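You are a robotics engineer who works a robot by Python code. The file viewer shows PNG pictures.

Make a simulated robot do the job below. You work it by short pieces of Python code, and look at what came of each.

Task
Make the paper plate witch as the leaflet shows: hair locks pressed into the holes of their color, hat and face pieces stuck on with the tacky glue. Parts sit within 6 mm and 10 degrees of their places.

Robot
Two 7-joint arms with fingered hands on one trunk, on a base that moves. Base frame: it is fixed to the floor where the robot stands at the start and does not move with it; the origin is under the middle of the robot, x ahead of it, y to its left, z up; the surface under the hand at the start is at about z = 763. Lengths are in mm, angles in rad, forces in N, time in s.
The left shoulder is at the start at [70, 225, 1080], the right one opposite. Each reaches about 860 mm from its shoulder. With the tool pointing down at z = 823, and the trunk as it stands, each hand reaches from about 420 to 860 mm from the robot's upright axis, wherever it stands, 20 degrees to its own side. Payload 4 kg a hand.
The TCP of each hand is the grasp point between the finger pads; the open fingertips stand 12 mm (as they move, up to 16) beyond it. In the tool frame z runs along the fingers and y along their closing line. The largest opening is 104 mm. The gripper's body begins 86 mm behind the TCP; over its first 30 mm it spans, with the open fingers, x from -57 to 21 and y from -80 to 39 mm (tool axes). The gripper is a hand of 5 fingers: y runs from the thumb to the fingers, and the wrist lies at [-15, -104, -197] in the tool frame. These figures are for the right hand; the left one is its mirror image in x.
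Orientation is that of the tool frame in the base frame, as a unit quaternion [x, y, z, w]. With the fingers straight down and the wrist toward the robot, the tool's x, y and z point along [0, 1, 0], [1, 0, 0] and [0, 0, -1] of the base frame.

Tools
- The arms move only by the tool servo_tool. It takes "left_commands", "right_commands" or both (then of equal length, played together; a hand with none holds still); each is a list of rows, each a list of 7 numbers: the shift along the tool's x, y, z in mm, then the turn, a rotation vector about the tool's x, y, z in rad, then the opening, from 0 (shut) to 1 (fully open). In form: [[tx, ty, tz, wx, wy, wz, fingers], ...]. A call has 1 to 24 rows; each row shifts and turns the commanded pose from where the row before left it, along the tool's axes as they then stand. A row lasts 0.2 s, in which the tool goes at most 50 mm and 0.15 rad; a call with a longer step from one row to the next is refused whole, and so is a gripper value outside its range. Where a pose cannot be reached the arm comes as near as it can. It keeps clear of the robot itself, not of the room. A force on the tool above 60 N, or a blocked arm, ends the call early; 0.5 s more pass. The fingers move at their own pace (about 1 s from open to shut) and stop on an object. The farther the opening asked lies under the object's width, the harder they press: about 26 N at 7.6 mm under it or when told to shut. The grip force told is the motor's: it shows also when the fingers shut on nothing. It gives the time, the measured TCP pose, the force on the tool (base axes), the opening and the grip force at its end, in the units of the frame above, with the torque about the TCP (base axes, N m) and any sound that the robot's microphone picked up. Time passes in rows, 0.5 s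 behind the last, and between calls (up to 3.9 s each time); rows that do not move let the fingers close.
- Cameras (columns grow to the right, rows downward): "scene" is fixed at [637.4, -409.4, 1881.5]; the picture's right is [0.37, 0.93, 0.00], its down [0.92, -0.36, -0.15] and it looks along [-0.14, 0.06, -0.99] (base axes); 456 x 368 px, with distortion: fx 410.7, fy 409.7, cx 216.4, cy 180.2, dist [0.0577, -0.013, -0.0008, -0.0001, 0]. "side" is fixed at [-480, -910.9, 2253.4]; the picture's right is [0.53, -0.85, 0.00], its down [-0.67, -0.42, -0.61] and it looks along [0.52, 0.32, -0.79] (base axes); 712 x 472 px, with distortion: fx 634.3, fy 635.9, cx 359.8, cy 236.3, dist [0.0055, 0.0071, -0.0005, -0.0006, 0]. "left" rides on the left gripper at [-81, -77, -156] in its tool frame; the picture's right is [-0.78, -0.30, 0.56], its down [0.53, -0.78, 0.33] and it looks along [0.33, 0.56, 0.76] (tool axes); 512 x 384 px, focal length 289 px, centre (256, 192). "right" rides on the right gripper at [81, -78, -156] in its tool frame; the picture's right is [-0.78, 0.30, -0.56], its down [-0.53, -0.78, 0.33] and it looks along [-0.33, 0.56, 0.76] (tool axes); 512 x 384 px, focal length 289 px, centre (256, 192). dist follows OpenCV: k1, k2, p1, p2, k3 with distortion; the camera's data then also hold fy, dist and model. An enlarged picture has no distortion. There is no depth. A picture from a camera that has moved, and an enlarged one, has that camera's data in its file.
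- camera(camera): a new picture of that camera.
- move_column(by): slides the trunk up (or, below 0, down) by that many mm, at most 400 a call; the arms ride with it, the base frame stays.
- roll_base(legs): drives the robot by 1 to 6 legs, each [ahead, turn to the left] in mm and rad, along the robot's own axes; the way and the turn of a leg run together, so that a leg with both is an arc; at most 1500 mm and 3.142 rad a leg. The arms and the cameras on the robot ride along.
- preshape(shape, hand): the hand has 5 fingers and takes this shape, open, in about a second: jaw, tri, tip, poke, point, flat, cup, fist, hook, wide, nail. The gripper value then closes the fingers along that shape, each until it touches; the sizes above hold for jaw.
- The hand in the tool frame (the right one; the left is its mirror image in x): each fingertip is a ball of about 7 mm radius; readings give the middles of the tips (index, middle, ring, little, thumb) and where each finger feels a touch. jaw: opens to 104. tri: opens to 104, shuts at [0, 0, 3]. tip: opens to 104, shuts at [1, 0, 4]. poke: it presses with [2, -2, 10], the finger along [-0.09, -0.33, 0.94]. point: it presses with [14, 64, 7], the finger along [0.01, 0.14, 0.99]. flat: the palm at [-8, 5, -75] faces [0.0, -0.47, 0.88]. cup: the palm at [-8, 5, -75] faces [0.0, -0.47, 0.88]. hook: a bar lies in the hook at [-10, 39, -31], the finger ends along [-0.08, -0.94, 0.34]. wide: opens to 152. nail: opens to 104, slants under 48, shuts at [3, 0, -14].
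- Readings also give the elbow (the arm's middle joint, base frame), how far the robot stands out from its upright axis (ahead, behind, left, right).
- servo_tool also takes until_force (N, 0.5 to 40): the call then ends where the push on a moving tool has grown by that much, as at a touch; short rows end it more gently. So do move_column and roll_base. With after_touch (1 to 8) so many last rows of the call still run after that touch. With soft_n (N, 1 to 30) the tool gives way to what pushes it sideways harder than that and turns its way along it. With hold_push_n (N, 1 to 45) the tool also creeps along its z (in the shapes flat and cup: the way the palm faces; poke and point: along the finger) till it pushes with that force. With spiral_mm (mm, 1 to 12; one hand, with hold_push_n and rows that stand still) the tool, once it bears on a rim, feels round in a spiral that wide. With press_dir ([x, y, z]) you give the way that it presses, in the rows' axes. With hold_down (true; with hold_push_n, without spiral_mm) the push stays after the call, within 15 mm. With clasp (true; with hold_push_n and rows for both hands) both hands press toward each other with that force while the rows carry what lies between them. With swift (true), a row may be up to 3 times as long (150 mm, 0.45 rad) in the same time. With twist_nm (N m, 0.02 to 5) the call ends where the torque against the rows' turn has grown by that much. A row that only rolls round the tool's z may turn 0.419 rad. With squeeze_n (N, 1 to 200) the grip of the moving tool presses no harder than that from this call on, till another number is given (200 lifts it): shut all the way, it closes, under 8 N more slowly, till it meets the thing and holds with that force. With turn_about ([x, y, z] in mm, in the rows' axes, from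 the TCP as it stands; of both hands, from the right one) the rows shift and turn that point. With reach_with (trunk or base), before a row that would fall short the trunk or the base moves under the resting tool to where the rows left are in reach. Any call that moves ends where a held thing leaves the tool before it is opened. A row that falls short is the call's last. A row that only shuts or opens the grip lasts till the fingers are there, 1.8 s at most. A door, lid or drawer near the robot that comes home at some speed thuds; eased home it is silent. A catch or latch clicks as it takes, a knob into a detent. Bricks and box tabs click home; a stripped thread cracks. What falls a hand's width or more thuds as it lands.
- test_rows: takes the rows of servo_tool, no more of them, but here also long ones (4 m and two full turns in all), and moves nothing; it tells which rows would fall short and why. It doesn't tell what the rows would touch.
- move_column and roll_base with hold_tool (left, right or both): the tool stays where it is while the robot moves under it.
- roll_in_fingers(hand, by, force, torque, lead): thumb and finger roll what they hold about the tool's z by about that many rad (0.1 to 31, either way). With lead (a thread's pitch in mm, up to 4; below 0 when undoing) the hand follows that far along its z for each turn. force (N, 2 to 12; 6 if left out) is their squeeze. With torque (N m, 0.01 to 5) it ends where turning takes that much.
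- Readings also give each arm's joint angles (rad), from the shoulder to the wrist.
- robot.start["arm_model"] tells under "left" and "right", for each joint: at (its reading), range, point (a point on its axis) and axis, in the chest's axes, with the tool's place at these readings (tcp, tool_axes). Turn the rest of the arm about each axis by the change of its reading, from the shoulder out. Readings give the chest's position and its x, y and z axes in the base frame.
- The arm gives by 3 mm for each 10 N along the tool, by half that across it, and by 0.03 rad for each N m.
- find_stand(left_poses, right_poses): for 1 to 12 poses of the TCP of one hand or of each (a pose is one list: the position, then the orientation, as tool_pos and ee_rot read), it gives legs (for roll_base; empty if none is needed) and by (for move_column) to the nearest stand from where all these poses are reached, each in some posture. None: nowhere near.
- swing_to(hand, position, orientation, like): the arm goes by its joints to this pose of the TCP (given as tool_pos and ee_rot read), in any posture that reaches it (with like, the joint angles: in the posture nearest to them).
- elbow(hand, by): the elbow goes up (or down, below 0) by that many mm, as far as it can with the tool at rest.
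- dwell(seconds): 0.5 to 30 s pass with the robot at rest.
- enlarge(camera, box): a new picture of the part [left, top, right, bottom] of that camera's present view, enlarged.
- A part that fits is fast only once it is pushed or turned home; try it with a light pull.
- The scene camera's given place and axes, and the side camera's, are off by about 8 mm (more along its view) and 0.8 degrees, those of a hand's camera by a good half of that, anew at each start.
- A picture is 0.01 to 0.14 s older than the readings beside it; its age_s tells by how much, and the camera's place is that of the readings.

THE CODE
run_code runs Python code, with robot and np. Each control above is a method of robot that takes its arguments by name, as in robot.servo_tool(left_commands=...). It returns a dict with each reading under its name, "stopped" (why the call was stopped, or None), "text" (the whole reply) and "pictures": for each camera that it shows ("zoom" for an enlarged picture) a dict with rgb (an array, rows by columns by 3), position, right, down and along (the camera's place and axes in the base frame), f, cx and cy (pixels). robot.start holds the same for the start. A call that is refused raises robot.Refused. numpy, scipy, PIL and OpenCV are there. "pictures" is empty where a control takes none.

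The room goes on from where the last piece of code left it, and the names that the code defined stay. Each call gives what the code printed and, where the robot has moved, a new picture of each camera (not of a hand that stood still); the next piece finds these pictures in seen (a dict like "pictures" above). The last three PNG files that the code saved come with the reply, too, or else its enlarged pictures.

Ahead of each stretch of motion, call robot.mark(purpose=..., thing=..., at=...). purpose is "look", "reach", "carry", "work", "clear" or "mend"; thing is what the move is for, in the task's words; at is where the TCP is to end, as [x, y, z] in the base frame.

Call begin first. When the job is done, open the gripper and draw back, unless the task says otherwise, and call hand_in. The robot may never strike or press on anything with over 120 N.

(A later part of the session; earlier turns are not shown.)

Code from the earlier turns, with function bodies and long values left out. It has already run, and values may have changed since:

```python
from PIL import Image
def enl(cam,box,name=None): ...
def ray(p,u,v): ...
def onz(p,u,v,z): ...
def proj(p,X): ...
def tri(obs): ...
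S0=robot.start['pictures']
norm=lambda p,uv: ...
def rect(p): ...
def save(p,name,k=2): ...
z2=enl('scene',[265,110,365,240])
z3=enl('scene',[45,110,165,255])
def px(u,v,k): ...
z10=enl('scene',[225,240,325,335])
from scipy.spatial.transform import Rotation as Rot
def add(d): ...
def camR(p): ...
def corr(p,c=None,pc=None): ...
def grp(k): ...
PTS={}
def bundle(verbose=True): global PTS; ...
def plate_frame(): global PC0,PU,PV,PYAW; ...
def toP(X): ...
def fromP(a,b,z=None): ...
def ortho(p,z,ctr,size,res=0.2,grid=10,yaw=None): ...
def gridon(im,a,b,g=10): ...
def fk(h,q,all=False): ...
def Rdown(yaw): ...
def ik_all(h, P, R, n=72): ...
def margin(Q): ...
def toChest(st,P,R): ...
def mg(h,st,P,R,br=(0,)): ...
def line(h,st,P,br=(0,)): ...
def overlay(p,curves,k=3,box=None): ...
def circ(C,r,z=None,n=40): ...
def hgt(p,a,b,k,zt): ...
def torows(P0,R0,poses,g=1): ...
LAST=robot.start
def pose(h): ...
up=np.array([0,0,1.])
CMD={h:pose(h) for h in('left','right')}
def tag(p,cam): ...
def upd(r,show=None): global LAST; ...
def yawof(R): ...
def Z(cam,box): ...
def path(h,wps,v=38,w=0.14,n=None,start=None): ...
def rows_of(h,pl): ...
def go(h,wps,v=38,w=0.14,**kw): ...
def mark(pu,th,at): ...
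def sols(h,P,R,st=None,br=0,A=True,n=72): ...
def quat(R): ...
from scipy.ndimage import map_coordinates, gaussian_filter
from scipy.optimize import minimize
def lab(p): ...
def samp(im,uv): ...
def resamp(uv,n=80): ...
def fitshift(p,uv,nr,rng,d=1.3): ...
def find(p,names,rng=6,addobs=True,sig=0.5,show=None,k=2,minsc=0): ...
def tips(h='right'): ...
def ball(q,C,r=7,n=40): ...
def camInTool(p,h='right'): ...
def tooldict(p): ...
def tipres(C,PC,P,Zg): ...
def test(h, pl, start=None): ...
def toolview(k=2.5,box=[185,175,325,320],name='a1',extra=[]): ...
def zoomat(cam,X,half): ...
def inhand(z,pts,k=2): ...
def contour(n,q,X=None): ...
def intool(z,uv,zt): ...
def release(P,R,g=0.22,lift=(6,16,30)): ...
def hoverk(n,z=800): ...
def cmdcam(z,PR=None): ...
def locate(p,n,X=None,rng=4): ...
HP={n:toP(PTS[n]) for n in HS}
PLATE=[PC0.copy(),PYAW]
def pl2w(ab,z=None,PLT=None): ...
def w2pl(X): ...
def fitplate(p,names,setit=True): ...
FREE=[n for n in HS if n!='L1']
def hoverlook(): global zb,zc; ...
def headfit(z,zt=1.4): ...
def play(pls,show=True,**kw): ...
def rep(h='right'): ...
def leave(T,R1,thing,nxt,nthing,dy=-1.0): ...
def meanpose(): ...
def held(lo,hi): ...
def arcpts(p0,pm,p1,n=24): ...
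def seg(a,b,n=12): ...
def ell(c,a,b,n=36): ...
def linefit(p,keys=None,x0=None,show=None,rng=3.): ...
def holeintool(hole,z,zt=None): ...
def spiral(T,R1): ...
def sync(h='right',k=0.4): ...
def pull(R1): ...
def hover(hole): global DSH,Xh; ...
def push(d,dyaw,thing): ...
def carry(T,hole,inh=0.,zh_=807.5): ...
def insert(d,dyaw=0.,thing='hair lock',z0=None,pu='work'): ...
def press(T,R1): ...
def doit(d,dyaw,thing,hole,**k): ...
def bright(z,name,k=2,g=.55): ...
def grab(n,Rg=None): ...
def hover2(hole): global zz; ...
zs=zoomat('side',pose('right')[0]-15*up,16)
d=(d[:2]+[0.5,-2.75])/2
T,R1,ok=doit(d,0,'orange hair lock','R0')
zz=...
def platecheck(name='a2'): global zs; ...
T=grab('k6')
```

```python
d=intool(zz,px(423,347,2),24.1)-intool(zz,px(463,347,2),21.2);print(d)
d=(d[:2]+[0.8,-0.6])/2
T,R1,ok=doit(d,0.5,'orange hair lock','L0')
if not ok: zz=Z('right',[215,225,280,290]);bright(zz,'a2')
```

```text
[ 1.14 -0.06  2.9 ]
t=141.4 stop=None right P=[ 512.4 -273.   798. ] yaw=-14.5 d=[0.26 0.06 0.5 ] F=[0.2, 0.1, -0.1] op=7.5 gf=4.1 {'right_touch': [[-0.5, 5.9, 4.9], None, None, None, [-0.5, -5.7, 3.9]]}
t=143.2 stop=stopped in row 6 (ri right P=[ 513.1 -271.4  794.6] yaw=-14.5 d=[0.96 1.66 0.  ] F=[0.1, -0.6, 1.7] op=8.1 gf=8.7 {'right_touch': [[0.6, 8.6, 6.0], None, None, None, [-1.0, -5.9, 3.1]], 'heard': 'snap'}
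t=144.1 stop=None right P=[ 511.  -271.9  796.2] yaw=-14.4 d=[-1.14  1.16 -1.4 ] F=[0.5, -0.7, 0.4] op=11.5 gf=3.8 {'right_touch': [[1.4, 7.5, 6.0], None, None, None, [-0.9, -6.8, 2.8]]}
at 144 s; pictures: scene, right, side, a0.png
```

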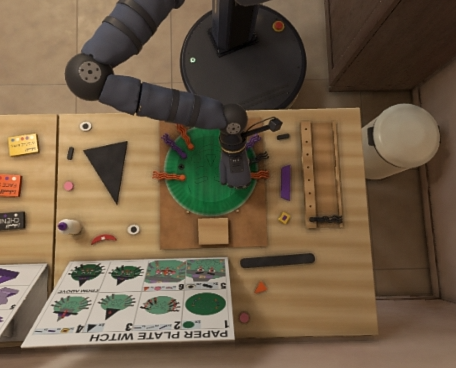

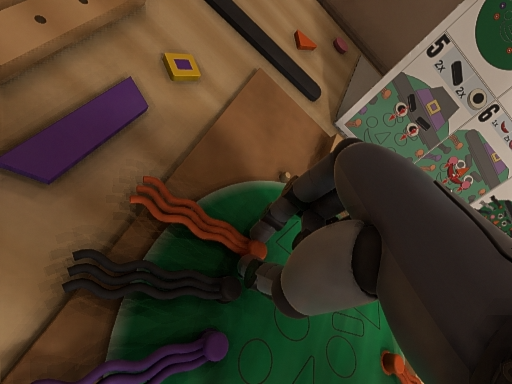

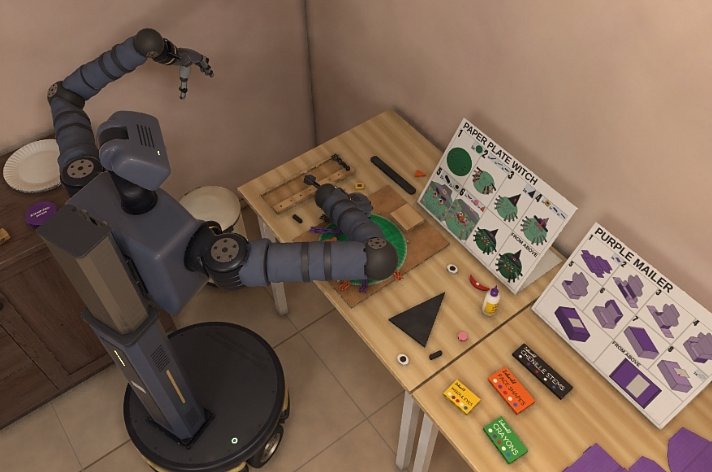

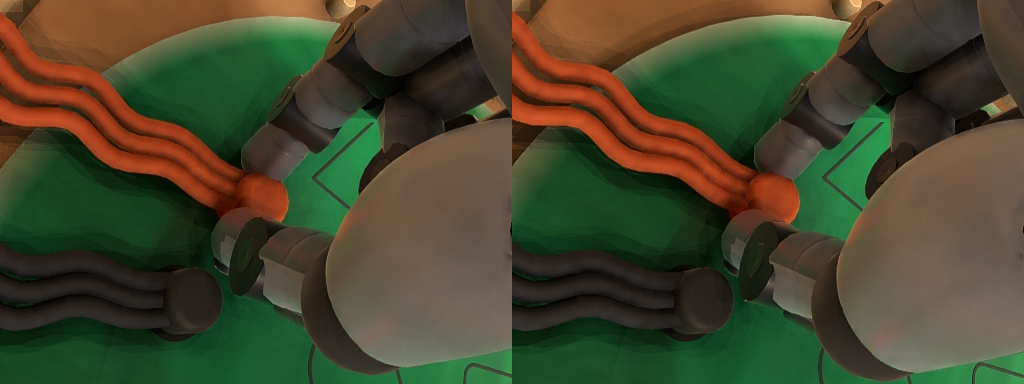

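```python
FREE.remove('L0');sync(k=.3);T=CMD['right'][0]*[1,1,0]
leave(T,R1,'orange hair lock','k7','black hair lock',dy=1.0)
platecheck('a1');sync(k=.5)
PTS['k7']=PTS['k7']+[0.8,-1.2,0]
T=grab('k7')
HOFF=np.array([0.8,-2.6,0]);HEADT=np.array([-0.3,-1.2,0])
mark('carry','black hair lock',pl2w(HP['R1'],795))
r=carry(T,'R1',inh=1,zh_=807);sync(k=.3);hover2('R1')
```

```text
every row is in reach
t=148.4 stop=None right P=[ 688.7 -134.1  800.7] yaw=-20.7 d=[-0.05  0.26 -0.3 ] F=[1.0, 0.3, 0.9] op=21.9 gf=0.0 {}
linefit [ 456.8  -332.06  -22.45] score 35.3
k7 seen off by [-0.06 -0.23  0.  ] 7.078634738922119
t=150.0 stop=stopped in row 5 (ri right P=[ 690.2 -134.6  788.3] yaw=-20.7 d=[-0.08  1.62  0.  ] F=[0.6, 0.1, 0.8] op=22.8 gf=0.0 {}
t=151.3 stop=None right P=[ 690.5 -134.7  788.2] yaw=-20.7 d=[ 0.22  1.52 -0.3 ] F=[0.7, -1.0, 0.6] op=11.8 gf=9.2 {'right_touch': [[0.9, 5.8, 4.0], None, None, None, [-1.4, -7.0, 2.1]]}
every row is in reach
t=157.5 stop=None right P=[ 421.1 -407.4  807.9] yaw=131.0 d=[-0.78 -0.55  0.9 ] F=[-0.3, -0.2, -0.2] op=11.9 gf=9.4 {'right_touch': [[0.1, 7.5, 3.6], None, None, None, [-1.2, -6.1, 3.2]]}
head [-0.91 -0.87  1.4 ] 6.547502040863037
linefit [ 457.25 -336.34  -22.38] score 18.1
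offset to scene [ 0.45 -4.28] shift by lines [ 1.68 -1.53] by ring [ 1.87 -1.8 ] 3.9522528648376465
at 158 s; pictures: scene, right, side, a1.png, a0.png, a2.png
```

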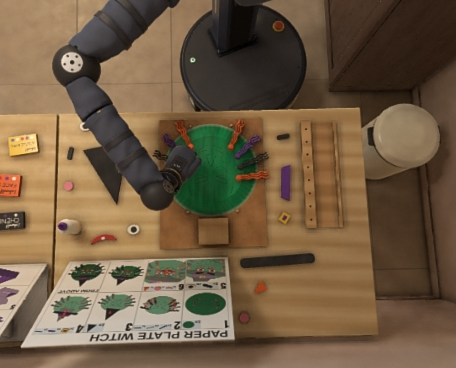

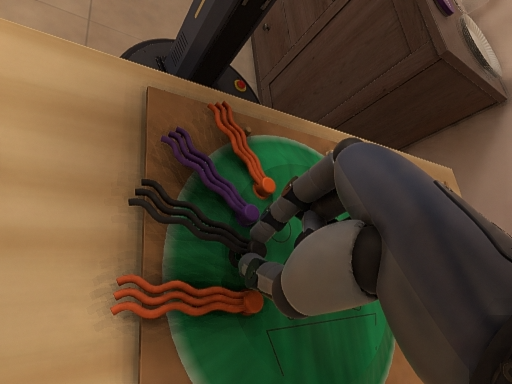

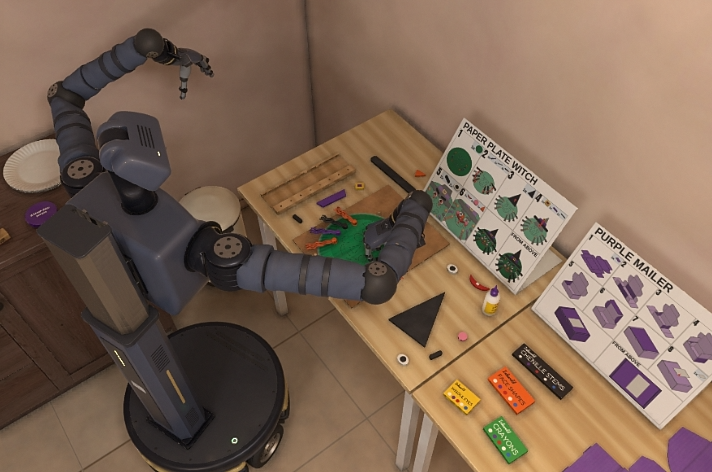

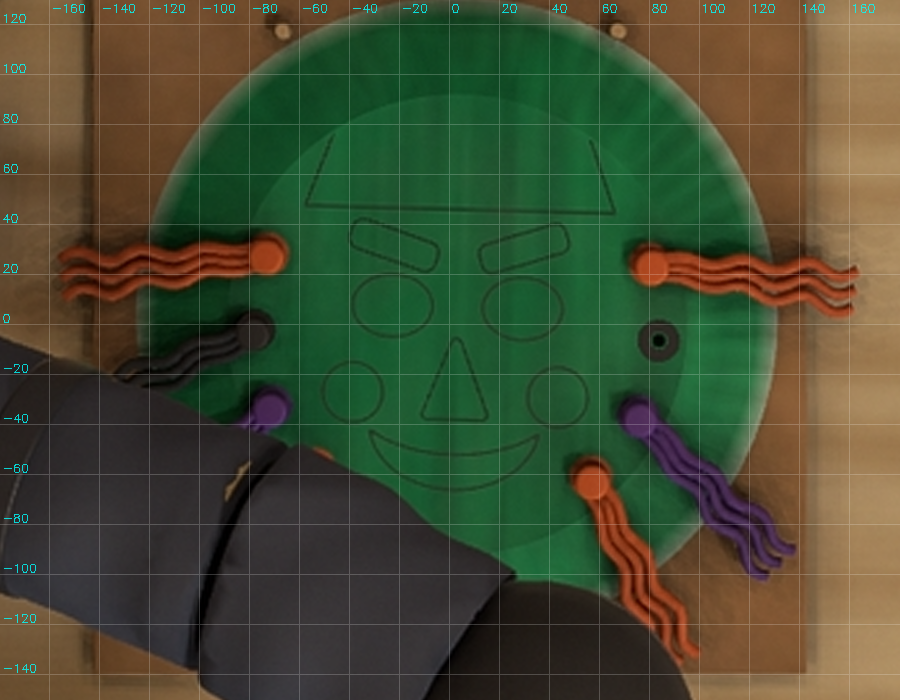

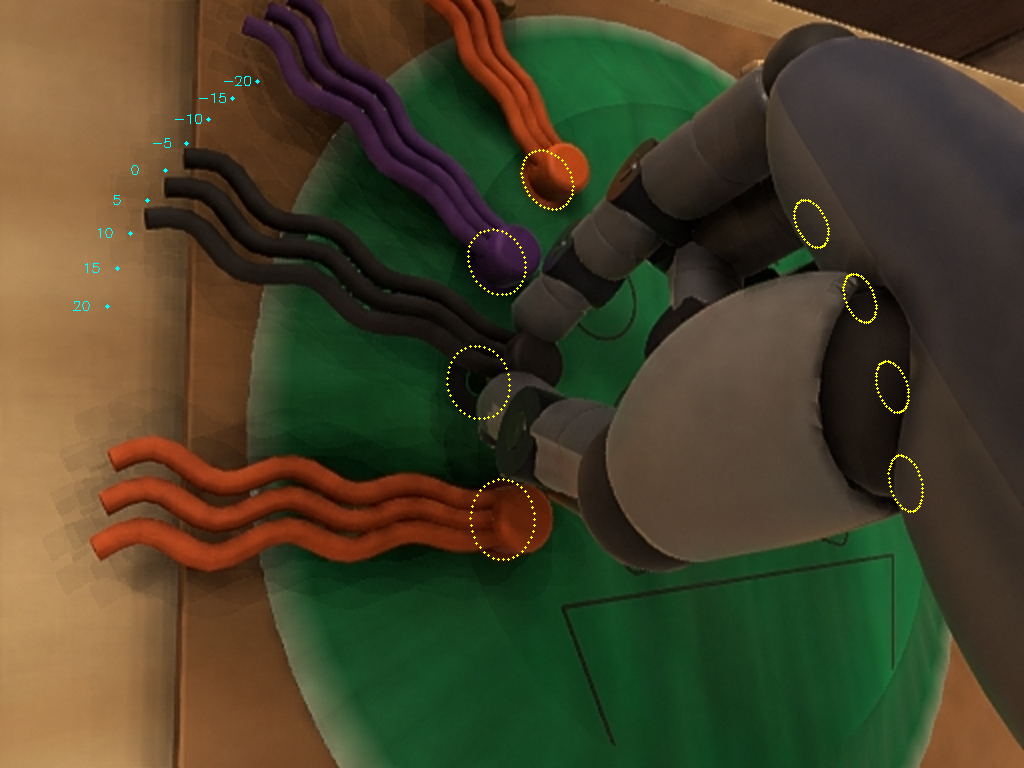

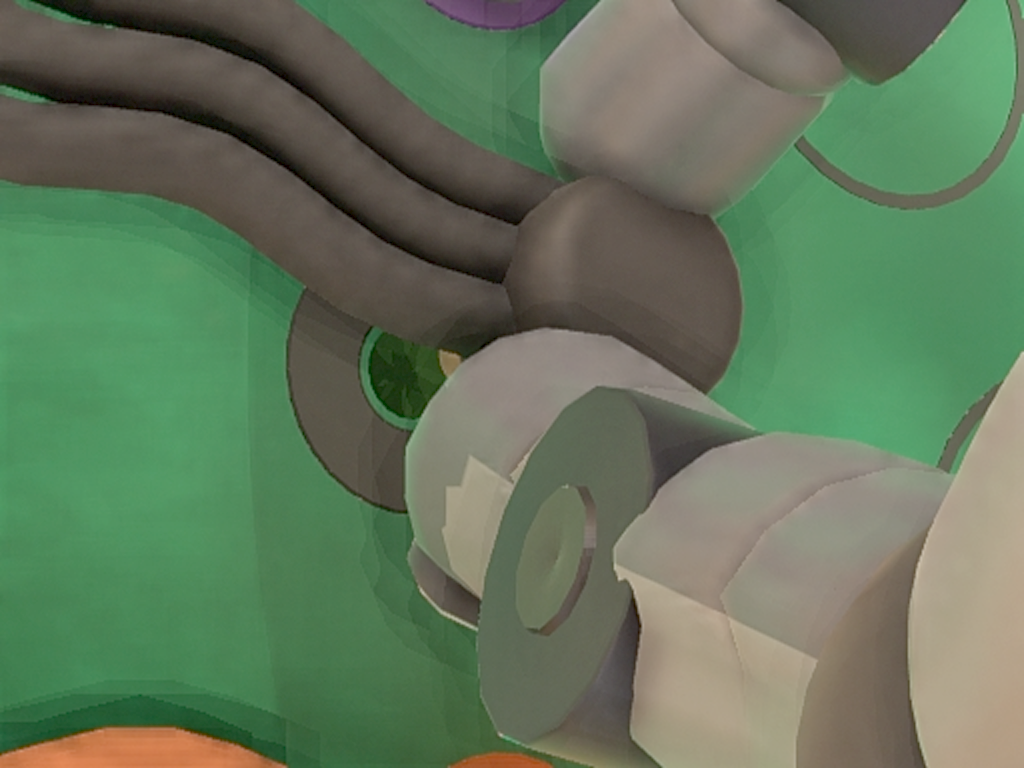

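```python
d=intool(zz,px(410,371,2),24.2)-intool(zz,px(469,355,2),21.0);print(d)
d=(d[:2]+[1.6,-1.5])/2
T,R1,ok=doit(d,-0.5,'black hair lock','R1')
if not ok: zz=Z('right',[215,225,280,290]);bright(zz,'a2')
```

```text
[ 1.81 -1.43  3.2 ]
t=159.2 stop=None right P=[ 421.1 -408.2  797.3] yaw=130.5 d=[-0.22  1.03 -0.2 ] F=[-1.2, 0.0, -0.1] op=11.9 gf=8.5 {'right_touch': [[0.3, 7.3, 3.8], None, None, None, [-1.6, -6.2, 2.7]]}
t=160.9 stop=stopped in row 6 (ri right P=[ 421.2 -407.4  793. ] yaw=130.5 d=[-0.12  1.83  0.  ] F=[0.0, -0.5, 2.2] op=12.3 gf=9.0 {'right_touch': [[0.0, 7.5, 4.5], None, None, None, [-0.8, -7.0, 2.1]], 'heard': 'snap'}
t=161.7 stop=None right P=[ 421.  -408.2  794.7] yaw=130.5 d=[-0.32  1.03 -1.3 ] F=[-0.1, -0.4, -0.5] op=12.3 gf=9.1 {'right_touch': [[-0.1, 6.1, 2.1], None, None, None, [-0.4, -6.6, 3.3]]}
at 162 s; pictures: scene, right, side, a0.png
```

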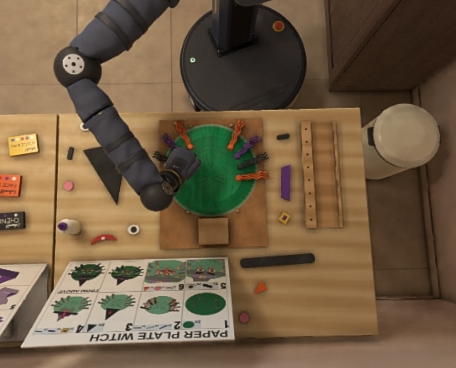

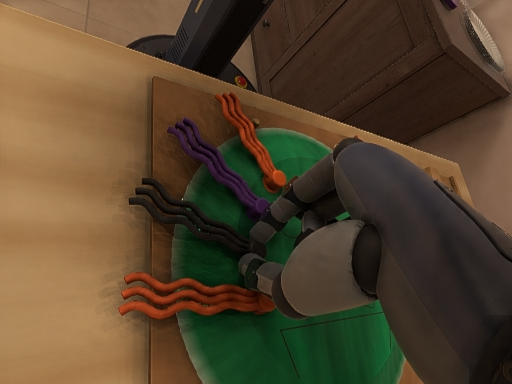

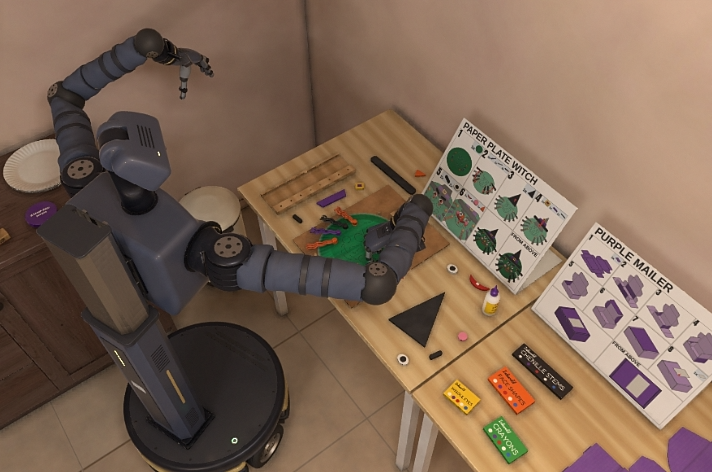

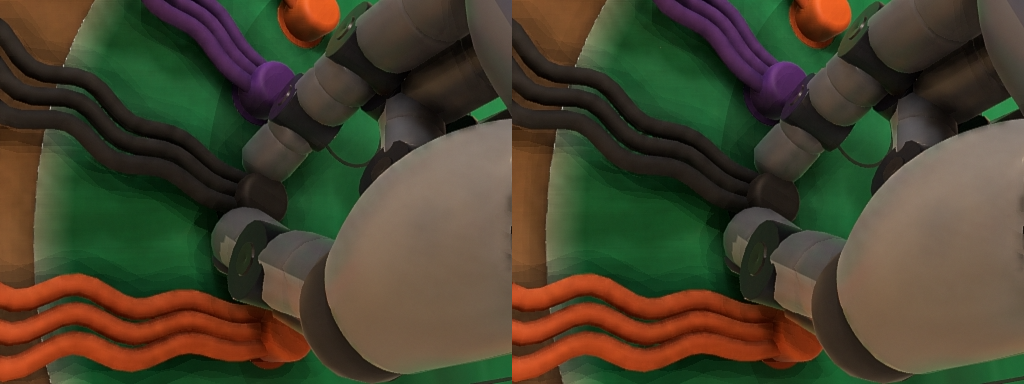

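```python
FREE=[]
BT=PTS['tip'].copy();print(BT)
zbot=Z('side',[470,278,515,322]);zbot.update(cam='side',pid='side')
prof=[(763.5,19),(770,20.5),(830,20.5),(848,11.5),(860,11.5),(864,5),(BT[2],1.8)]
cv=[(circ(BT,r_,z,60),(0,255,255)) for z,r_ in prof]
Image.fromarray(overlay(zbot,cv,2)).save('a0.png')
zbs=Z('scene',[48,208,92,246]);Image.fromarray(overlay(zbs,cv,2)).save('a1.png')
```

```text
[ 465.18 -732.21  883.59]
at 162 s; pictures: a0.png, a1.png
```

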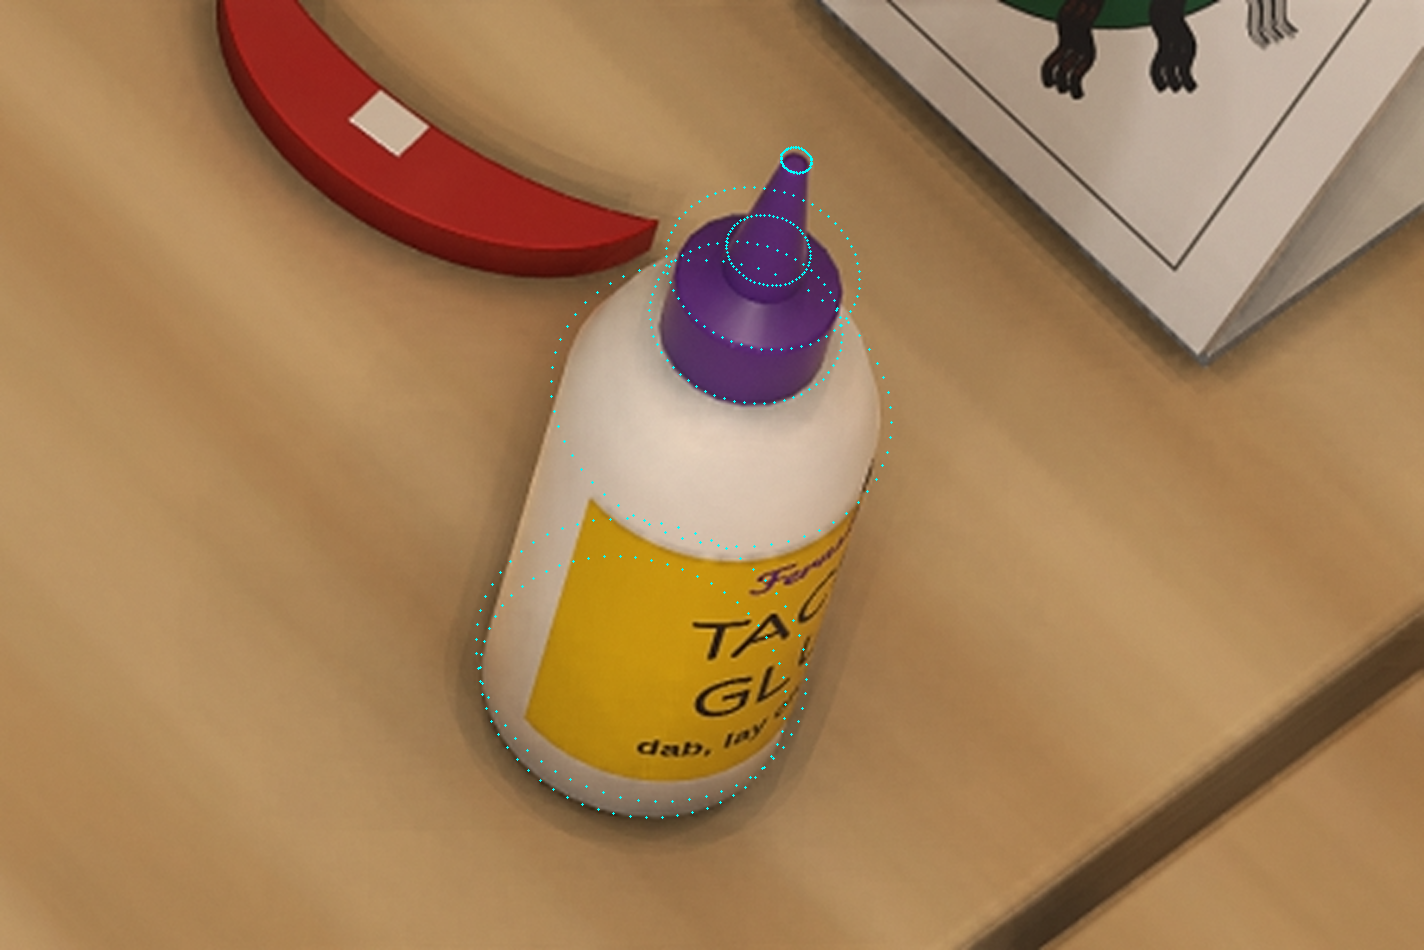

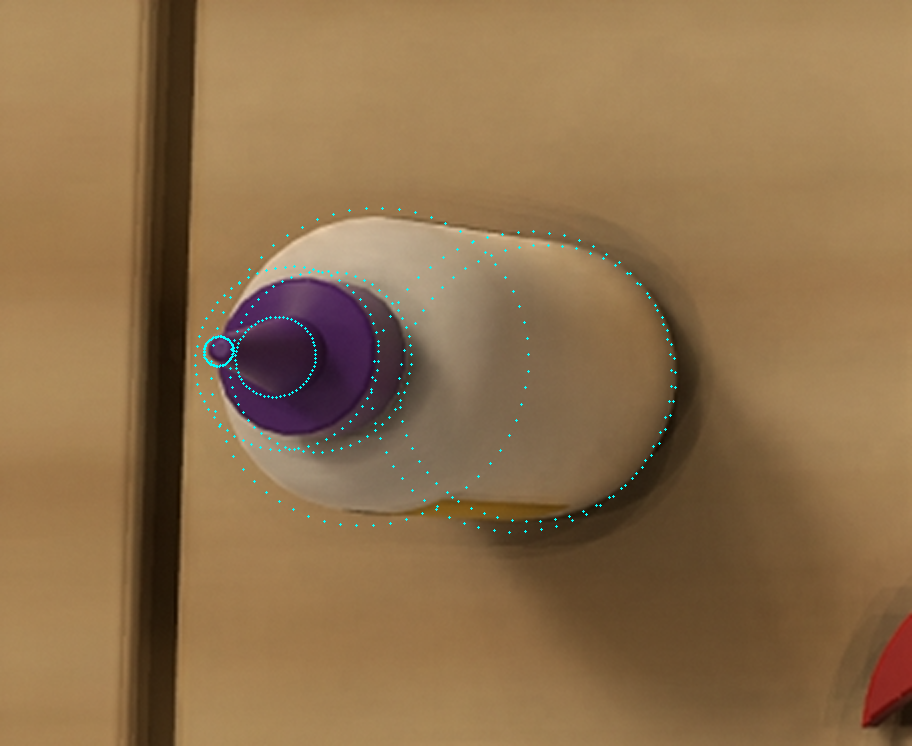

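```python
def Rside(psi,flip=False,beta=0):
    c,s=np.cos(np.radians(psi)),np.sin(np.radians(psi));z=np.array([c,s,0]);x=np.array([0,0,1. if flip else -1.]);R=np.array([x,np.cross(z,x),z]).T
    if beta:
        cd=R@np.array([0,-77,-156.]);cd/=np.linalg.norm(cd);R=Rot.from_rotvec(np.cross(cd,up)*np.radians(beta)).as_matrix()@R
    return R
HB=np.array([480,-140,900.])
NOZ=np.array([-78,0,3.])
def best(h,P,R,br=0,st=None):
    Q,El,m=sols(h,P,R,br=br,st=st)
    if not len(Q): return 'none'
    i=m.argmax();return f'{len(Q)} {Q[i]} elbow {El[i]+[0,0,1080]} m {m[i]:.2f}'
for psi in(-70,-90,-110):
    for br in(0,1): print('hand-over',psi,br,best('left',HB+42*up,Rside(psi),br))
for psi in(-10,-30,-50,-70):
    R=Rside(psi,True,20)
    for br in(0,1): print('dab',psi,br,best('left',pl2w((0,65))-R@NOZ,R,br),'|',best('left',pl2w((41,-28))-R@NOZ,R,br)[:3])
print(best('right',[465,-732,856],Rdown(-20)),best('right',HB+92*up,Rdown(45)),sep='\n')
```

```text
hand-over -70 0 31 [ 0.25  0.05 -0.85  2.08 -0.38 -0.73  2.09] elbow [164.73 227.1  763.32] m 0.44
hand-over -70 1 22 [ 0.78  0.32 -1.34  2.08  2.61  1.01 -0.33] elbow [296.35 311.22 855.18] m 0.25
hand-over -90 0 30 [ 0.34  0.14 -0.71  2.    0.49 -0.57  1.48] elbow [194.59 259.51 775.8 ] m 0.52
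hand-over -90 1 27 [ 1.6   0.37 -2.12  2.    2.45  0.87  0.68] elbow [ 384.05  327.71 1079.45] m 0.41
hand-over -110 0 31 [ 0.67  0.35 -0.9   1.78  1.49 -0.43  0.89] elbow [274.74 322.84 839.74] m 0.73
hand-over -110 1 32 [ 0.67  0.35 -0.9   1.78 -1.66  0.43 -2.25] elbow [274.74 322.84 839.74] m 0.73
dab -10 0 none | non
dab -10 1 none | non
dab -30 0 11 [ 1.22 -0.33 -1.59  1.08  0.54 -0.36 -0.76] elbow [357.09  98.69 976.03] m 0.07 | 12 
dab -30 1 10 [ 1.22 -0.33 -1.59  1.08 -2.6   0.36  2.38] elbow [357.09  98.69 976.03] m 0.07 | non
dab -50 0 12 [ 1.26 -0.31 -1.58  0.92  2.12 -0.36 -2.4 ] elbow [363.5  105.29 986.67] m 0.09 | 19 
dab -50 1 14 [ 1.26 -0.31 -1.58  0.92 -1.02  0.36  0.74] elbow [363.5  105.29 986.67] m 0.09 | 17 
dab -70 0 none | 14 
dab -70 1 none | 18 
56 [ 0.15  1.5  -0.12  1.1   1.58 -0.92 -0.14] elbow [  93.18 -554.03 1057.75] m 1.06
19 [ 2.25  0.93 -2.02  2.06  1.78 -0.87  0.31] elbow [ 239.87 -479.5  1204.92] m 0.45
at 162 s; pictures: none, as the robot has not moved
```

```python
def rpoly(V,r,n=5):
    V=np.array(V,float);out=[]
    for i in range(len(V)):
        a,b,c=V[i-1],V[i],V[(i+1)%len(V)];u=(a-b)/np.linalg.norm(a-b);v=(c-b)/np.linalg.norm(c-b);h=np.arccos(u@v)/2
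        C=b+(u+v)/np.linalg.norm(u+v)*r/np.sin(h);p0=b+u*r/np.tan(h);p1=b+v*r/np.tan(h)
        a0=np.arctan2(*(p0-C)[::-1]);a1=np.arctan2(*(p1-C)[::-1]);da=(a1-a0+np.pi)%(2*np.pi)-np.pi
        out+=[C+r*np.array([np.cos(t),np.sin(t)]) for t in a0+da*np.linspace(0,1,n)]
    return np.array(out)
def box(w,h,r): return rpoly([(-w/2,-h/2),(w/2,-h/2),(w/2,h/2),(-w/2,h/2)],r)
SH={'hat':rpoly([(-62,0),(62,0),(0,170)],.1),'brim':box(200,26,10),'band':rpoly([(-51,-12),(51,-12),(42.3,12),(-42.3,12)],.1),'buckle':box(26,22,2),
 'brow':box(36,12,4),'eye':ell((0,0),16,12.5),'cheek':ell((0,0),12,12),'nose':rpoly([(-14.4,-12),(14.4,-12),(0,24)],2),
 'mouth':np.r_[arcpts((-34,16),(0,-7),(34,16)),arcpts((-34,16),(0,7),(34,16))[::-1]]}
TG={'hat':((0,46.4),0),'brim':((0,59.2),0),'band':((0,88),0),'buckle':((0,88),0),'browL':((-26,31),-18),'browR':((26,31),18),'eyeL':((-26,7),0),'eyeR':((26,7),0),
 'cheekL':((-41,-28),0),'cheekR':((41,-28),0),'nose':((0,-26),0),'mouth':((0,-59),0)}
def shp(n): return SH[n if n in SH else n[:-1]]
def place(S,x,z):
    c,s=np.cos(np.radians(x[2])),np.sin(np.radians(x[2]));return np.c_[x[0]+S[:,1]*c+S[:,0]*s,x[1]+S[:,1]*s-S[:,0]*c,np.full(len(S),z)]
def pfit(p,n,x0,ztop,rng=4,da=6,show=None,mode='top',mask=None,k=2):
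    q=corr(p);S,_=resamp(shp(n),90);im=lab(p);ppm=p['f']/((np.array([x0[0],x0[1],ztop])-q['position'])@q['along'])
    def cont(x):
        uv=proj(q,place(S,x,ztop))
        if mode=='top': tg=np.roll(uv,-1,0)-np.roll(uv,1,0)
        else:
            ub=proj(q,place(S,x,ztop-6));tg=np.roll(uv,-1,0)-np.roll(uv,1,0);nr=np.c_[tg[:,1],-tg[:,0]];sg=np.sign(((uv-uv.mean(0))*nr).sum());low=((ub-uv)*nr*sg).sum(1)>0;uv=np.where(low[:,None],ub,uv)
        tg/=np.linalg.norm(tg,axis=1)[:,None];return uv,np.c_[tg[:,1],-tg[:,0]]
    def sc(x,d=1.3):
        uv,nr=cont(x);v=np.sqrt(np.linalg.norm(samp(im,uv+d*nr)-samp(im,uv-d*nr),axis=-1))
        if mask is not None: v=v*(map_coordinates(mask,[uv[:,1],uv[:,0]],order=0,cval=0)>0)
        return -v.mean()
    x0=np.array(x0,float);st=max(.8,1.5/ppm);L_=np.abs(S).max()
    c=min((x0+[a,b,t] for a in np.arange(-rng,rng+.01,st) for b in np.arange(-rng,rng+.01,st) for t in (np.arange(-da,da+.01,min(3,60/L_)) if da else [0])),key=lambda x:sc(x,2))
    o=minimize(sc,c,method='Nelder-Mead',options=dict(initial_simplex=c+np.r_[np.zeros((1,3)),np.diag([.4,.4,20/L_])],xatol=.03,fatol=1e-4));x=o.x
    if not da: x[2]=x0[2]
    if show: Image.fromarray(overlay(p,[(place(S,x,ztop),(0,255,255))],k)).save(show+'.png')
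    return x,-o.fun
def ang(a,b): d=np.array(b)-np.array(a);return np.degrees(np.arctan2(d[1],d[0]))
sc_=corr(S0['scene']);hb=(PTS['hatL']+PTS['hatR'])/2;nb=(PTS['noseL']+PTS['noseR'])/2
G0={'hat':([*hb[:2],ang(hb,PTS['hattip'])],z3),'brim':([*onz(corr(z10),*px(595,205,2.5),768.5)[:2],-18],z10),
 'band':([*np.mean([PTS[k] for k in('bandNL','bandFL','bandNS','bandFS')],0)[:2],ang(PTS['bandNL'],PTS['bandFL'])-90],z2),
 'buckle':([*PTS['buckle'][:2],35],z2),'browL':([*onz(corr(z2),*px(413,229,3),768.5)[:2],-12],z2),'browR':([*onz(corr(z3),*px(419,335,3),768.5)[:2],58],z3),
 'eyeL':([*PTS['eyeA'][:2],-20],z3),'eyeR':([*PTS['eyeB'][:2],-20],z3),'cheekR':([*PTS['cheekR'][:2],-21],z3),'cheekL':([*PTS['cheekL'][:2],-21],z10),
 'nose':([*(nb+(PTS['noseA']-nb)*.34)[:2],ang(nb,PTS['noseA'])],z10),'mouth':([*(PTS['tooth'][:2]-[2.5,-.5]),-12],z3)}
PC={}
for n,(x0,p) in G0.items():
    PC[n],s=pfit(p,n,x0,768.5,rng=3,da=0 if 'cheek' in n else 3 if n in('hat','brim','band') else 15,mode='sil');print(n,PC[n],round(s,1))
ims=[overlay(p,[(place(resamp(shp(n),70)[0],PC[n],768.5),(0,255,255)) for n in PC],1.5) for p in (z3,z2,z10)]
Image.fromarray(np.concatenate(ims,1)).save('a0.png')
```

```text
hat [ 284.02 -577.65   -9.46] 9.8
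brim [ 754.97 -260.27  -17.76] 6.7
band [ 569.2  -154.61 -114.8 ] 6.1
buckle [ 657.01 -196.59   35.37] 7.7
browL [ 446.69 -108.71  -11.7 ] 8.7
browR [ 268.81 -673.36   58.73] 10.1
eyeL [ 530.79 -587.71  -14.15] 9.3
eyeR [ 210.71 -609.21   -9.71] 8.0
cheekR [ 352.06 -709.52  -21.  ] 6.9
cheekL [ 856.5  -400.19  -21.  ] 7.2
nose [ 802.92 -330.    -74.72] 6.8
mouth [ 518.31 -667.89  -14.69] 7.2
at 162 s; pictures: none, as the robot has not moved
```

View /workdir/runs/start0/a0.png

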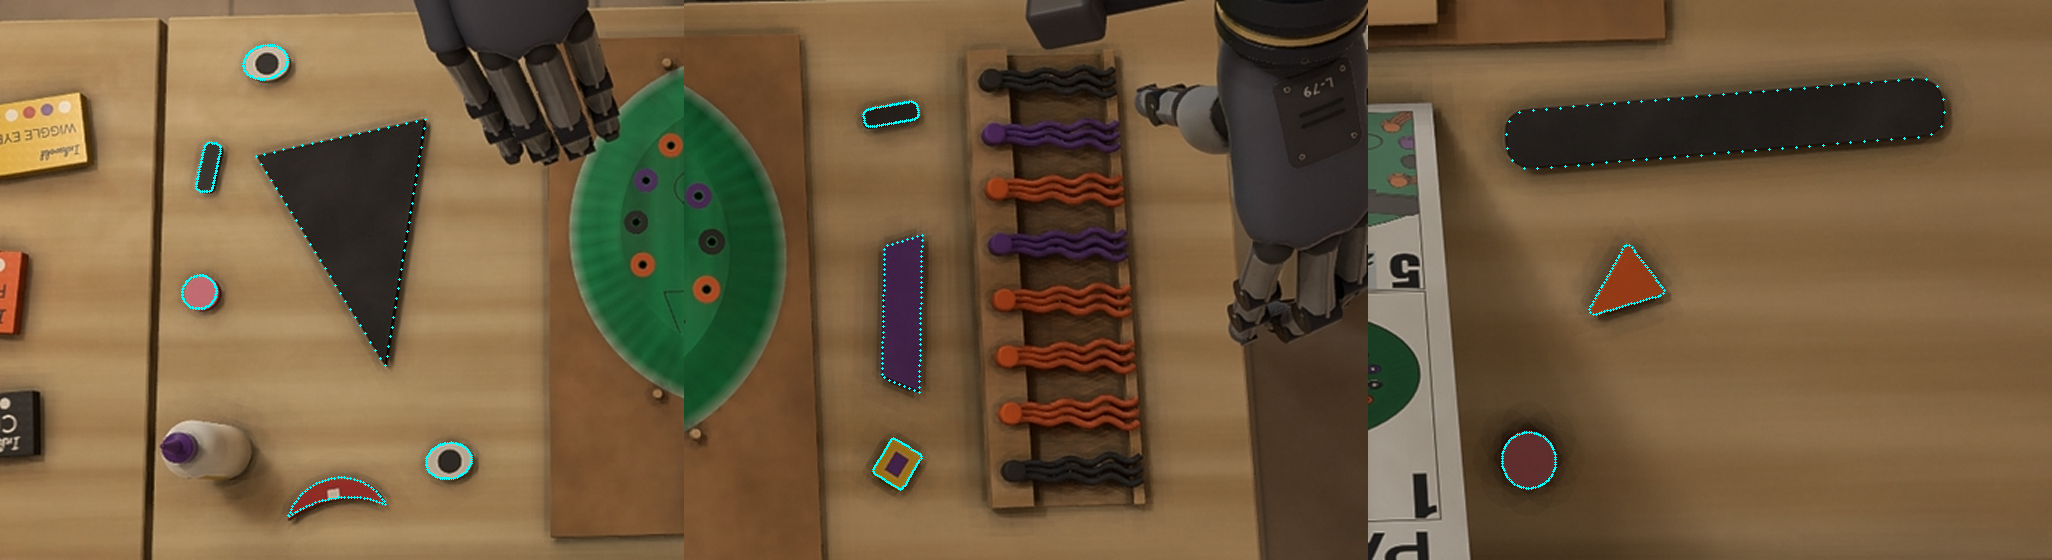

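```python
def P3(n,z=758,off=(0,0)): return place(np.array([off],float),PC[n],z)[0]
RP=[('hat',P3('hat',774,(0,57)),80.5),('hatP',pl2w((0,103),795),67.6),('brim',P3('brim'),-18),('brimP',pl2w((0,59),785),-22),('band',P3('band'),-115),('buckle',P3('buckle'),35),
('eyeL',P3('eyeL'),-14),('eyeR',P3('eyeR'),-10),('eyeP',pl2w((26,7),780),-22),('browL',P3('browL'),78),('browLP',pl2w((-26,31),780),50),('browR',P3('browR'),-31),('browRP',pl2w((26,31),780),86),
('cheekR',P3('cheekR'),-20),('cheekL',P3('cheekL'),-10),('nose',P3('nose'),15),('noseP',pl2w((0,-26),780),68),('mouth',P3('mouth'),-15),('mouthP',pl2w((0,-59),780),-22),('bottle',np.array([465,-732,856]),-20)]
def ev(st,full=False):
    m={n:min(mg('right',st,P,Rdown(y)),mg('right',st,P+50*up,Rdown(y))) for n,P,y in RP}
    for n,ab in(('dHat',(0,88)),('dChk',(41,-28)),('dMouth',(0,-59))):
        m[n]=max(mg('left',st,pl2w(ab,800)-Rside(ps_,True,20)@NOZ,Rside(ps_,True,20)) for ps_ in(-40,))
    return m
res=[]
for x,y in((0,0),(40,-15),(60,-25),(80,-30),(100,-40),(70,-60),(90,0),(120,-45)):
    for hd in(0,-7,-14,-21):
        for z in(1030,1080,1130):
            m=ev((x,y,hd,z));k=sorted(m,key=m.get)[:3];res.append((round(m[k[0]],2),(x,y,hd,z),[(a,round(float(m[a]),2)) for a in k]))
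for r_ in sorted(res,key=lambda a:-a[0])[:14]: print(r_)
```

```text
(np.float64(-0.18), (90, 0, 0, 1130), [('mouthP', -0.18), ('band', -0.07), ('eyeP', 0.02)])
(np.float64(-0.21), (120, -45, -7, 1130), [('mouthP', -0.21), ('band', -0.05), ('eyeP', -0.05)])
(np.float64(-0.21), (120, -45, -14, 1080), [('mouthP', -0.21), ('eyeP', -0.02), ('band', 0.03)])
(np.float64(-0.23), (100, -40, 0, 1130), [('mouthP', -0.23), ('eyeP', -0.06), ('band', -0.03)])
(np.float64(-0.23), (100, -40, -7, 1080), [('mouthP', -0.23), ('eyeP', -0.04), ('band', 0.0)])
(np.float64(-0.23), (70, -60, 0, 1080), [('mouthP', -0.23), ('eyeP', -0.05), ('band', -0.0)])
(np.float64(-0.23), (120, -45, -14, 1030), [('mouthP', -0.23), ('eyeP', -0.04), ('band', 0.06)])
(np.float64(-0.25), (80, -30, 0, 1080), [('mouthP', -0.25), ('eyeP', -0.05), ('band', -0.02)])
(np.float64(-0.25), (70, -60, 0, 1030), [('mouthP', -0.25), ('eyeP', -0.07), ('band', 0.02)])
(np.float64(-0.25), (90, 0, 0, 1080), [('mouthP', -0.25), ('band', -0.05), ('eyeP', -0.04)])
(np.float64(-0.26), (100, -40, -7, 1030), [('mouthP', -0.26), ('eyeP', -0.06), ('band', 0.04)])
(np.float64(-0.28), (80, -30, 0, 1030), [('mouthP', -0.28), ('eyeP', -0.07), ('band', -0.0)])
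(np.float64(-0.28), (90, 0, 0, 1030), [('mouthP', -0.28), ('eyeP', -0.06), ('band', -0.01)])
(np.float64(-0.28), (120, -45, 0, 1130), [('mouthP', -0.28), ('eyeP', -0.12), ('brimP', 0.04)])
at 162 s; pictures: none, as the robot has not moved
```

```python
def ev(st,skip=('cheekL',)):
    m={n:min(mg('right',st,P,Rdown(y)),mg('right',st,P+40*up,Rdown(y))) for n,P,y in RP if n not in skip}
    for n,ab in(('dHat',(0,88)),('dChk',(41,-28)),('dMouth',(0,-59))):
        m[n]=max(mg('left',st,pl2w(ab,800)-Rside(ps_,True,20)@NOZ,Rside(ps_,True,20)) for ps_ in(-30,-45))
    return m
for st in[(0,0,0,1080),(0,0,-7,1080),(0,0,-14,1080),(0,0,-21,1080),(0,0,-7,1130),(0,0,-7,1030),(0,0,-14,1030),(20,-8,-7,1080),(20,-8,-14,1080),(30,-10,-21,1080),(30,-10,-14,1130),(20,40,-14,1080),(30,50,-21,1080)]:
    m=ev(st);k=sorted(m,key=m.get)[:6];print(st,[(a,round(float(m[a]),2)) for a in k])
```

```text
(0, 0, 0, 1080) [('nose', -1.0), ('mouthP', 0.03), ('dHat', 0.04), ('dChk', 0.15), ('band', 0.15), ('eyeP', 0.25)]
(0, 0, -7, 1080) [('nose', -1.0), ('mouthP', 0.12), ('dHat', 0.23), ('band', 0.25), ('dChk', 0.29), ('eyeP', 0.33)]
(0, 0, -14, 1080) [('brim', -1.0), ('nose', -1.0), ('band', 0.12), ('mouthP', 0.21), ('dHat', 0.42), ('eyeP', 0.43)]
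(0, 0, -21, 1080) [('brim', -1.0), ('band', -1.0), ('nose', -1.0), ('mouthP', 0.31), ('buckle', 0.47), ('hat', 0.48)]
(0, 0, -7, 1130) [('nose', -1.0), ('mouthP', 0.17), ('dHat', 0.21), ('band', 0.26), ('dChk', 0.29), ('eyeP', 0.38)]
(0, 0, -7, 1030) [('nose', -1.0), ('mouthP', 0.09), ('band', 0.24), ('dHat', 0.25), ('dChk', 0.29), ('eyeP', 0.31)]
(0, 0, -14, 1030) [('brim', -1.0), ('nose', -1.0), ('band', 0.13), ('mouthP', 0.19), ('eyeP', 0.41), ('dHat', 0.43)]
(20, -8, -7, 1080) [('nose', -1.0), ('mouthP', 0.05), ('band', 0.18), ('eyeP', 0.25), ('dHat', 0.28), ('dChk', 0.31)]
(20, -8, -14, 1080) [('nose', -1.0), ('mouthP', 0.14), ('band', 0.17), ('eyeP', 0.35), ('brim', 0.4), ('dChk', 0.45)]
(30, -10, -21, 1080) [('brim', -1.0), ('nose', -1.0), ('band', -0.01), ('mouthP', 0.2), ('eyeP', 0.41), ('dMouth', 0.5)]
(30, -10, -14, 1130) [('nose', -1.0), ('mouthP', 0.16), ('band', 0.17), ('eyeP', 0.36), ('brim', 0.39), ('dChk', 0.44)]
(20, 40, -14, 1080) [('nose', -1.0), ('mouthP', 0.18), ('band', 0.26), ('dHat', 0.29), ('dChk', 0.3), ('eyeP', 0.41)]
(30, 50, -21, 1080) [('brim', -1.0), ('nose', -1.0), ('band', 0.16), ('mouthP', 0.25), ('hat', 0.38), ('dChk', 0.41)]
at 162 s; pictures: none, as the robot has not moved
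```

```python
sync(k=.4);T=CMD['right'][0]*[1,1,0]
P0=T+794*up
mark('clear','black hair lock',[380,-500,900])
pl=[(P0,R1,0.),(P0,R1,0.175),(P0+4*up,R1,0.175),(P0+13*up,R1,0.175)]
pl+=path('right',[(P0+45*up,Rdown(122),.2),([400,-520,915],Rdown(55),.36)],v=36,start=(P0+13*up,R1))
print(test('right',pl));r=play({'right':pl})
platecheck('a1')
mark('reach','tacky glue',[465,-732,856])
r=upd(robot.roll_base(legs=[[10,-0.157]]));print(r['text'])
```

```text
every row is in reach
t=165.4 stop=None right P=[ 400.3 -519.9  915.4] yaw=55.0 d=[0.3 0.1 0.4] F=[0.5, 0.2, 0.0] op=38.2 gf=0.1 {}
linefit [ 457.1  -332.9   -22.27] score 35.9
time: 166.8
left_tool_pos: [566.4, 183.3, 1056.1]
left_ee_rot: [0.761, 0.649, -0.001, 0.0]
left_ft_force: [-0.3, -0.9, -0.3]
left_torque: [0.02, -0.02, 0.0]
left_opening: 103.8
left_grasp_force: 0.0
left_shape: jaw
left_fingertips: [[-5.8, 58.7, 3.3], [11.4, 59.2, 4.5], [28.2, 60.8, 0.0], [42.3, 56.4, -19.2], [0.3, -58.9, 1.4]]
left_joint angles: [1.59, 1.023, -1.007, 1.95, 1.285, -1.693, 0.819]
left_elbow: [339.4, 449.1, 1094.8]
right_tool_pos: [323.5, -578.0, 913.8]
right_ee_rot: [0.378, 0.926, 0.001, -0.002]
right_ft_force: [-0.1, 0.6, -0.6]
right_torque: [0.03, 0.0, 0.01]
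right_opening: 38.6
right_grasp_force: 0.1
right_shape: tip
right_fingertips: [[0.5, 25.7, 3.8], [-8.2, -4.4, -47.4], [-25.1, -6.4, -54.5], [-36.2, -8.1, -61.4], [0.1, -26.9, 2.7]]
right_joint angles: [1.587, 1.691, -1.48, 1.564, 2.142, -1.375, -1.107]
right_elbow: [-29.5, -556.6, 1080.7]
trunk travel left (down, up): [-573.0, 367.0]
robot x, y, heading: [9.6, -0.1, -0.16]
stands out: [597.0, 270.0, 575.0, 672.0]
chest position: [10.2, -2.3, 1078.2]
chest axes: [[0.9874, -0.158, -0.0002], [0.158, 0.9874, 0.0006], [0.0001, -0.0006, 1.0]]
at 167 s; pictures: scene, right, left, side, a1.png
```

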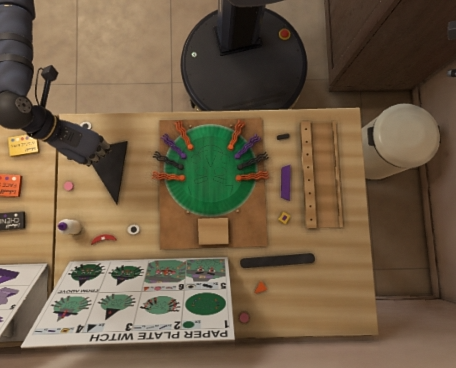

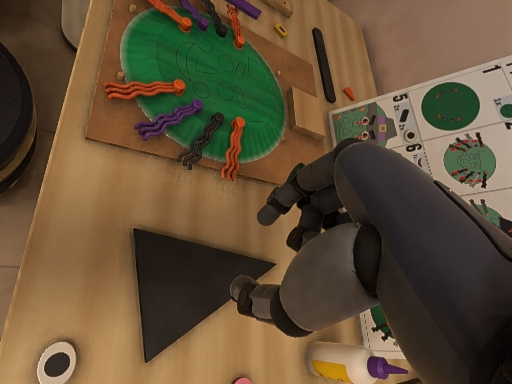

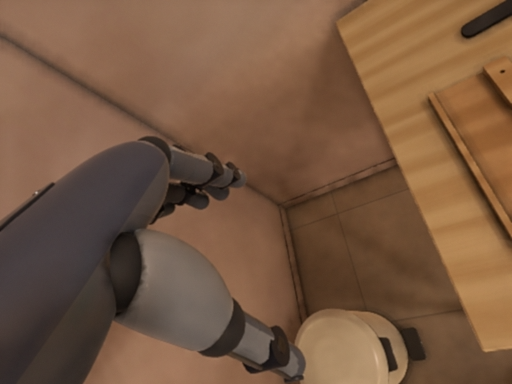

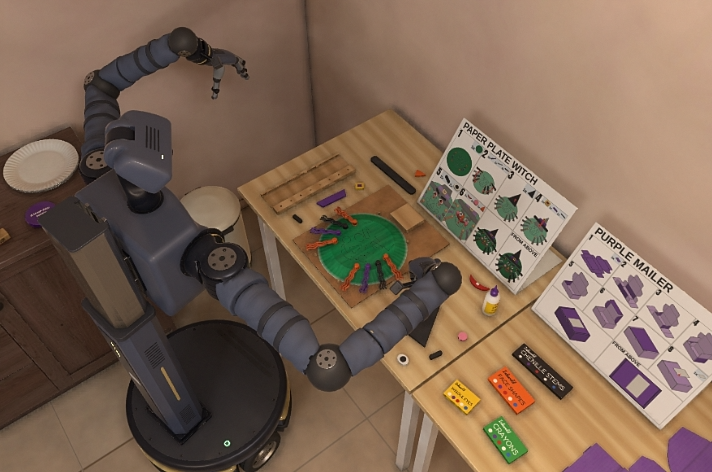

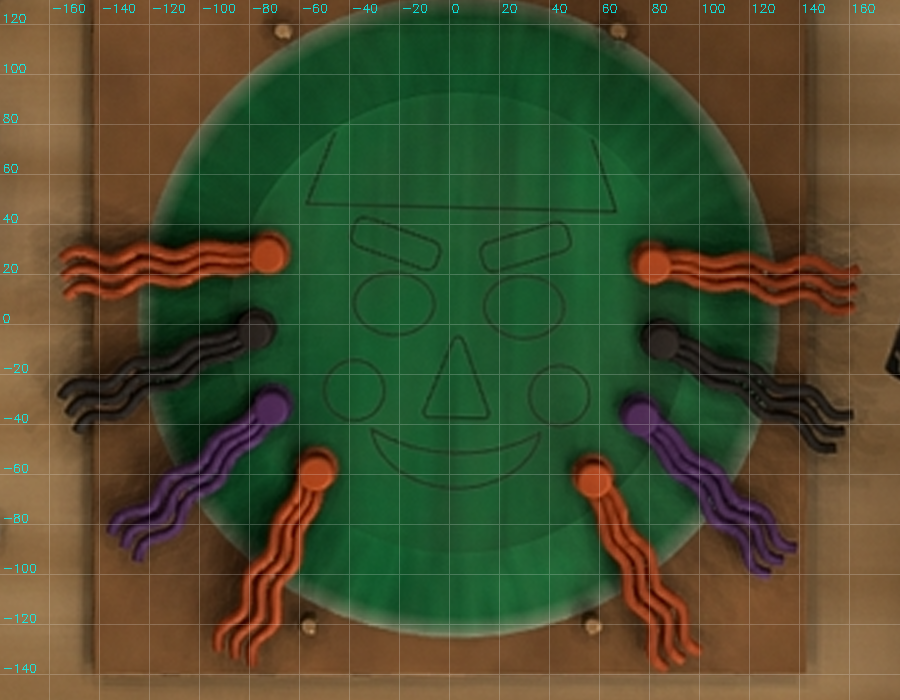

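```python
ST=(10.2,-2.3,-9.1,1080)
Rz=Rot.from_euler('z',-9.1,degrees=True).as_matrix()
for h in CMD:
    P,R=CMD[h];Pn=Rz@P+[10.2,-2.3,0];print(h,Pn-pose(h)[0]);CMD[h]=((Pn+pose(h)[0])/2,Rdown(yawof(pose(h)[1])))
zw=Z('right',[20,170,330,384]);cw=cmdcam(zw,meanpose())
for n in('hat','eyeR'): x,s=pfit(cw,n,PC[n],768.5,mode='sil',da=3);print(n,x-PC[n],s)
zw2=Z('right',[90,0,330,180]);x=linefit(cmdcam(zw2,meanpose()));print(x-[*PLATE[0][:2],PLATE[1]])
zw3=Z('right',[290,310,430,384]);zw3c=cmdcam(zw3,meanpose())
prof=[(763.5,18),(770,19),(829,19),(845,10),(857,10),(860,4.5),(883.3,1.5)]
Image.fromarray(overlay(zw3c,[(circ(BT,r_,z,50),(0,255,255)) for z,r_ in prof],2)).save('a0.png')
RB=Rdown(-20);TB=np.array([BT[0],BT[1],855.5])-RB@np.array([0.3,-0.8,0])
pr=path('right',[(TB+[-25,25,62],Rdown(-8),.36),(TB+50*up,RB,.36,20),(TB+28*up,RB,.36,12)],v=36)
print(test('right',pr))
RH=Rside(-85);PH=HB+42*up-RH@np.array([0,0,3.])
pl=path('left',[(PH-RH[:,2]*150+[0,0,20],RH,.75)],v=36)
print(test('left',pl),len(pl),len(pr))
```

```text
left [-0.04 -1.24 -2.1 ]
right [-0.58 -1.02  1.2 ]
hat [-3.5  -3.45  0.04] 7.8770318031311035
eyeR [-1.31 -2.95 -7.58] 8.310164451599121
linefit [ 453.75 -336.78  -22.28] score 45.6
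[-3.35 -3.88 -0.01]
every row is in reach
every row is in reach 12 11
at 167 s; pictures: scene, side, a0.png
```

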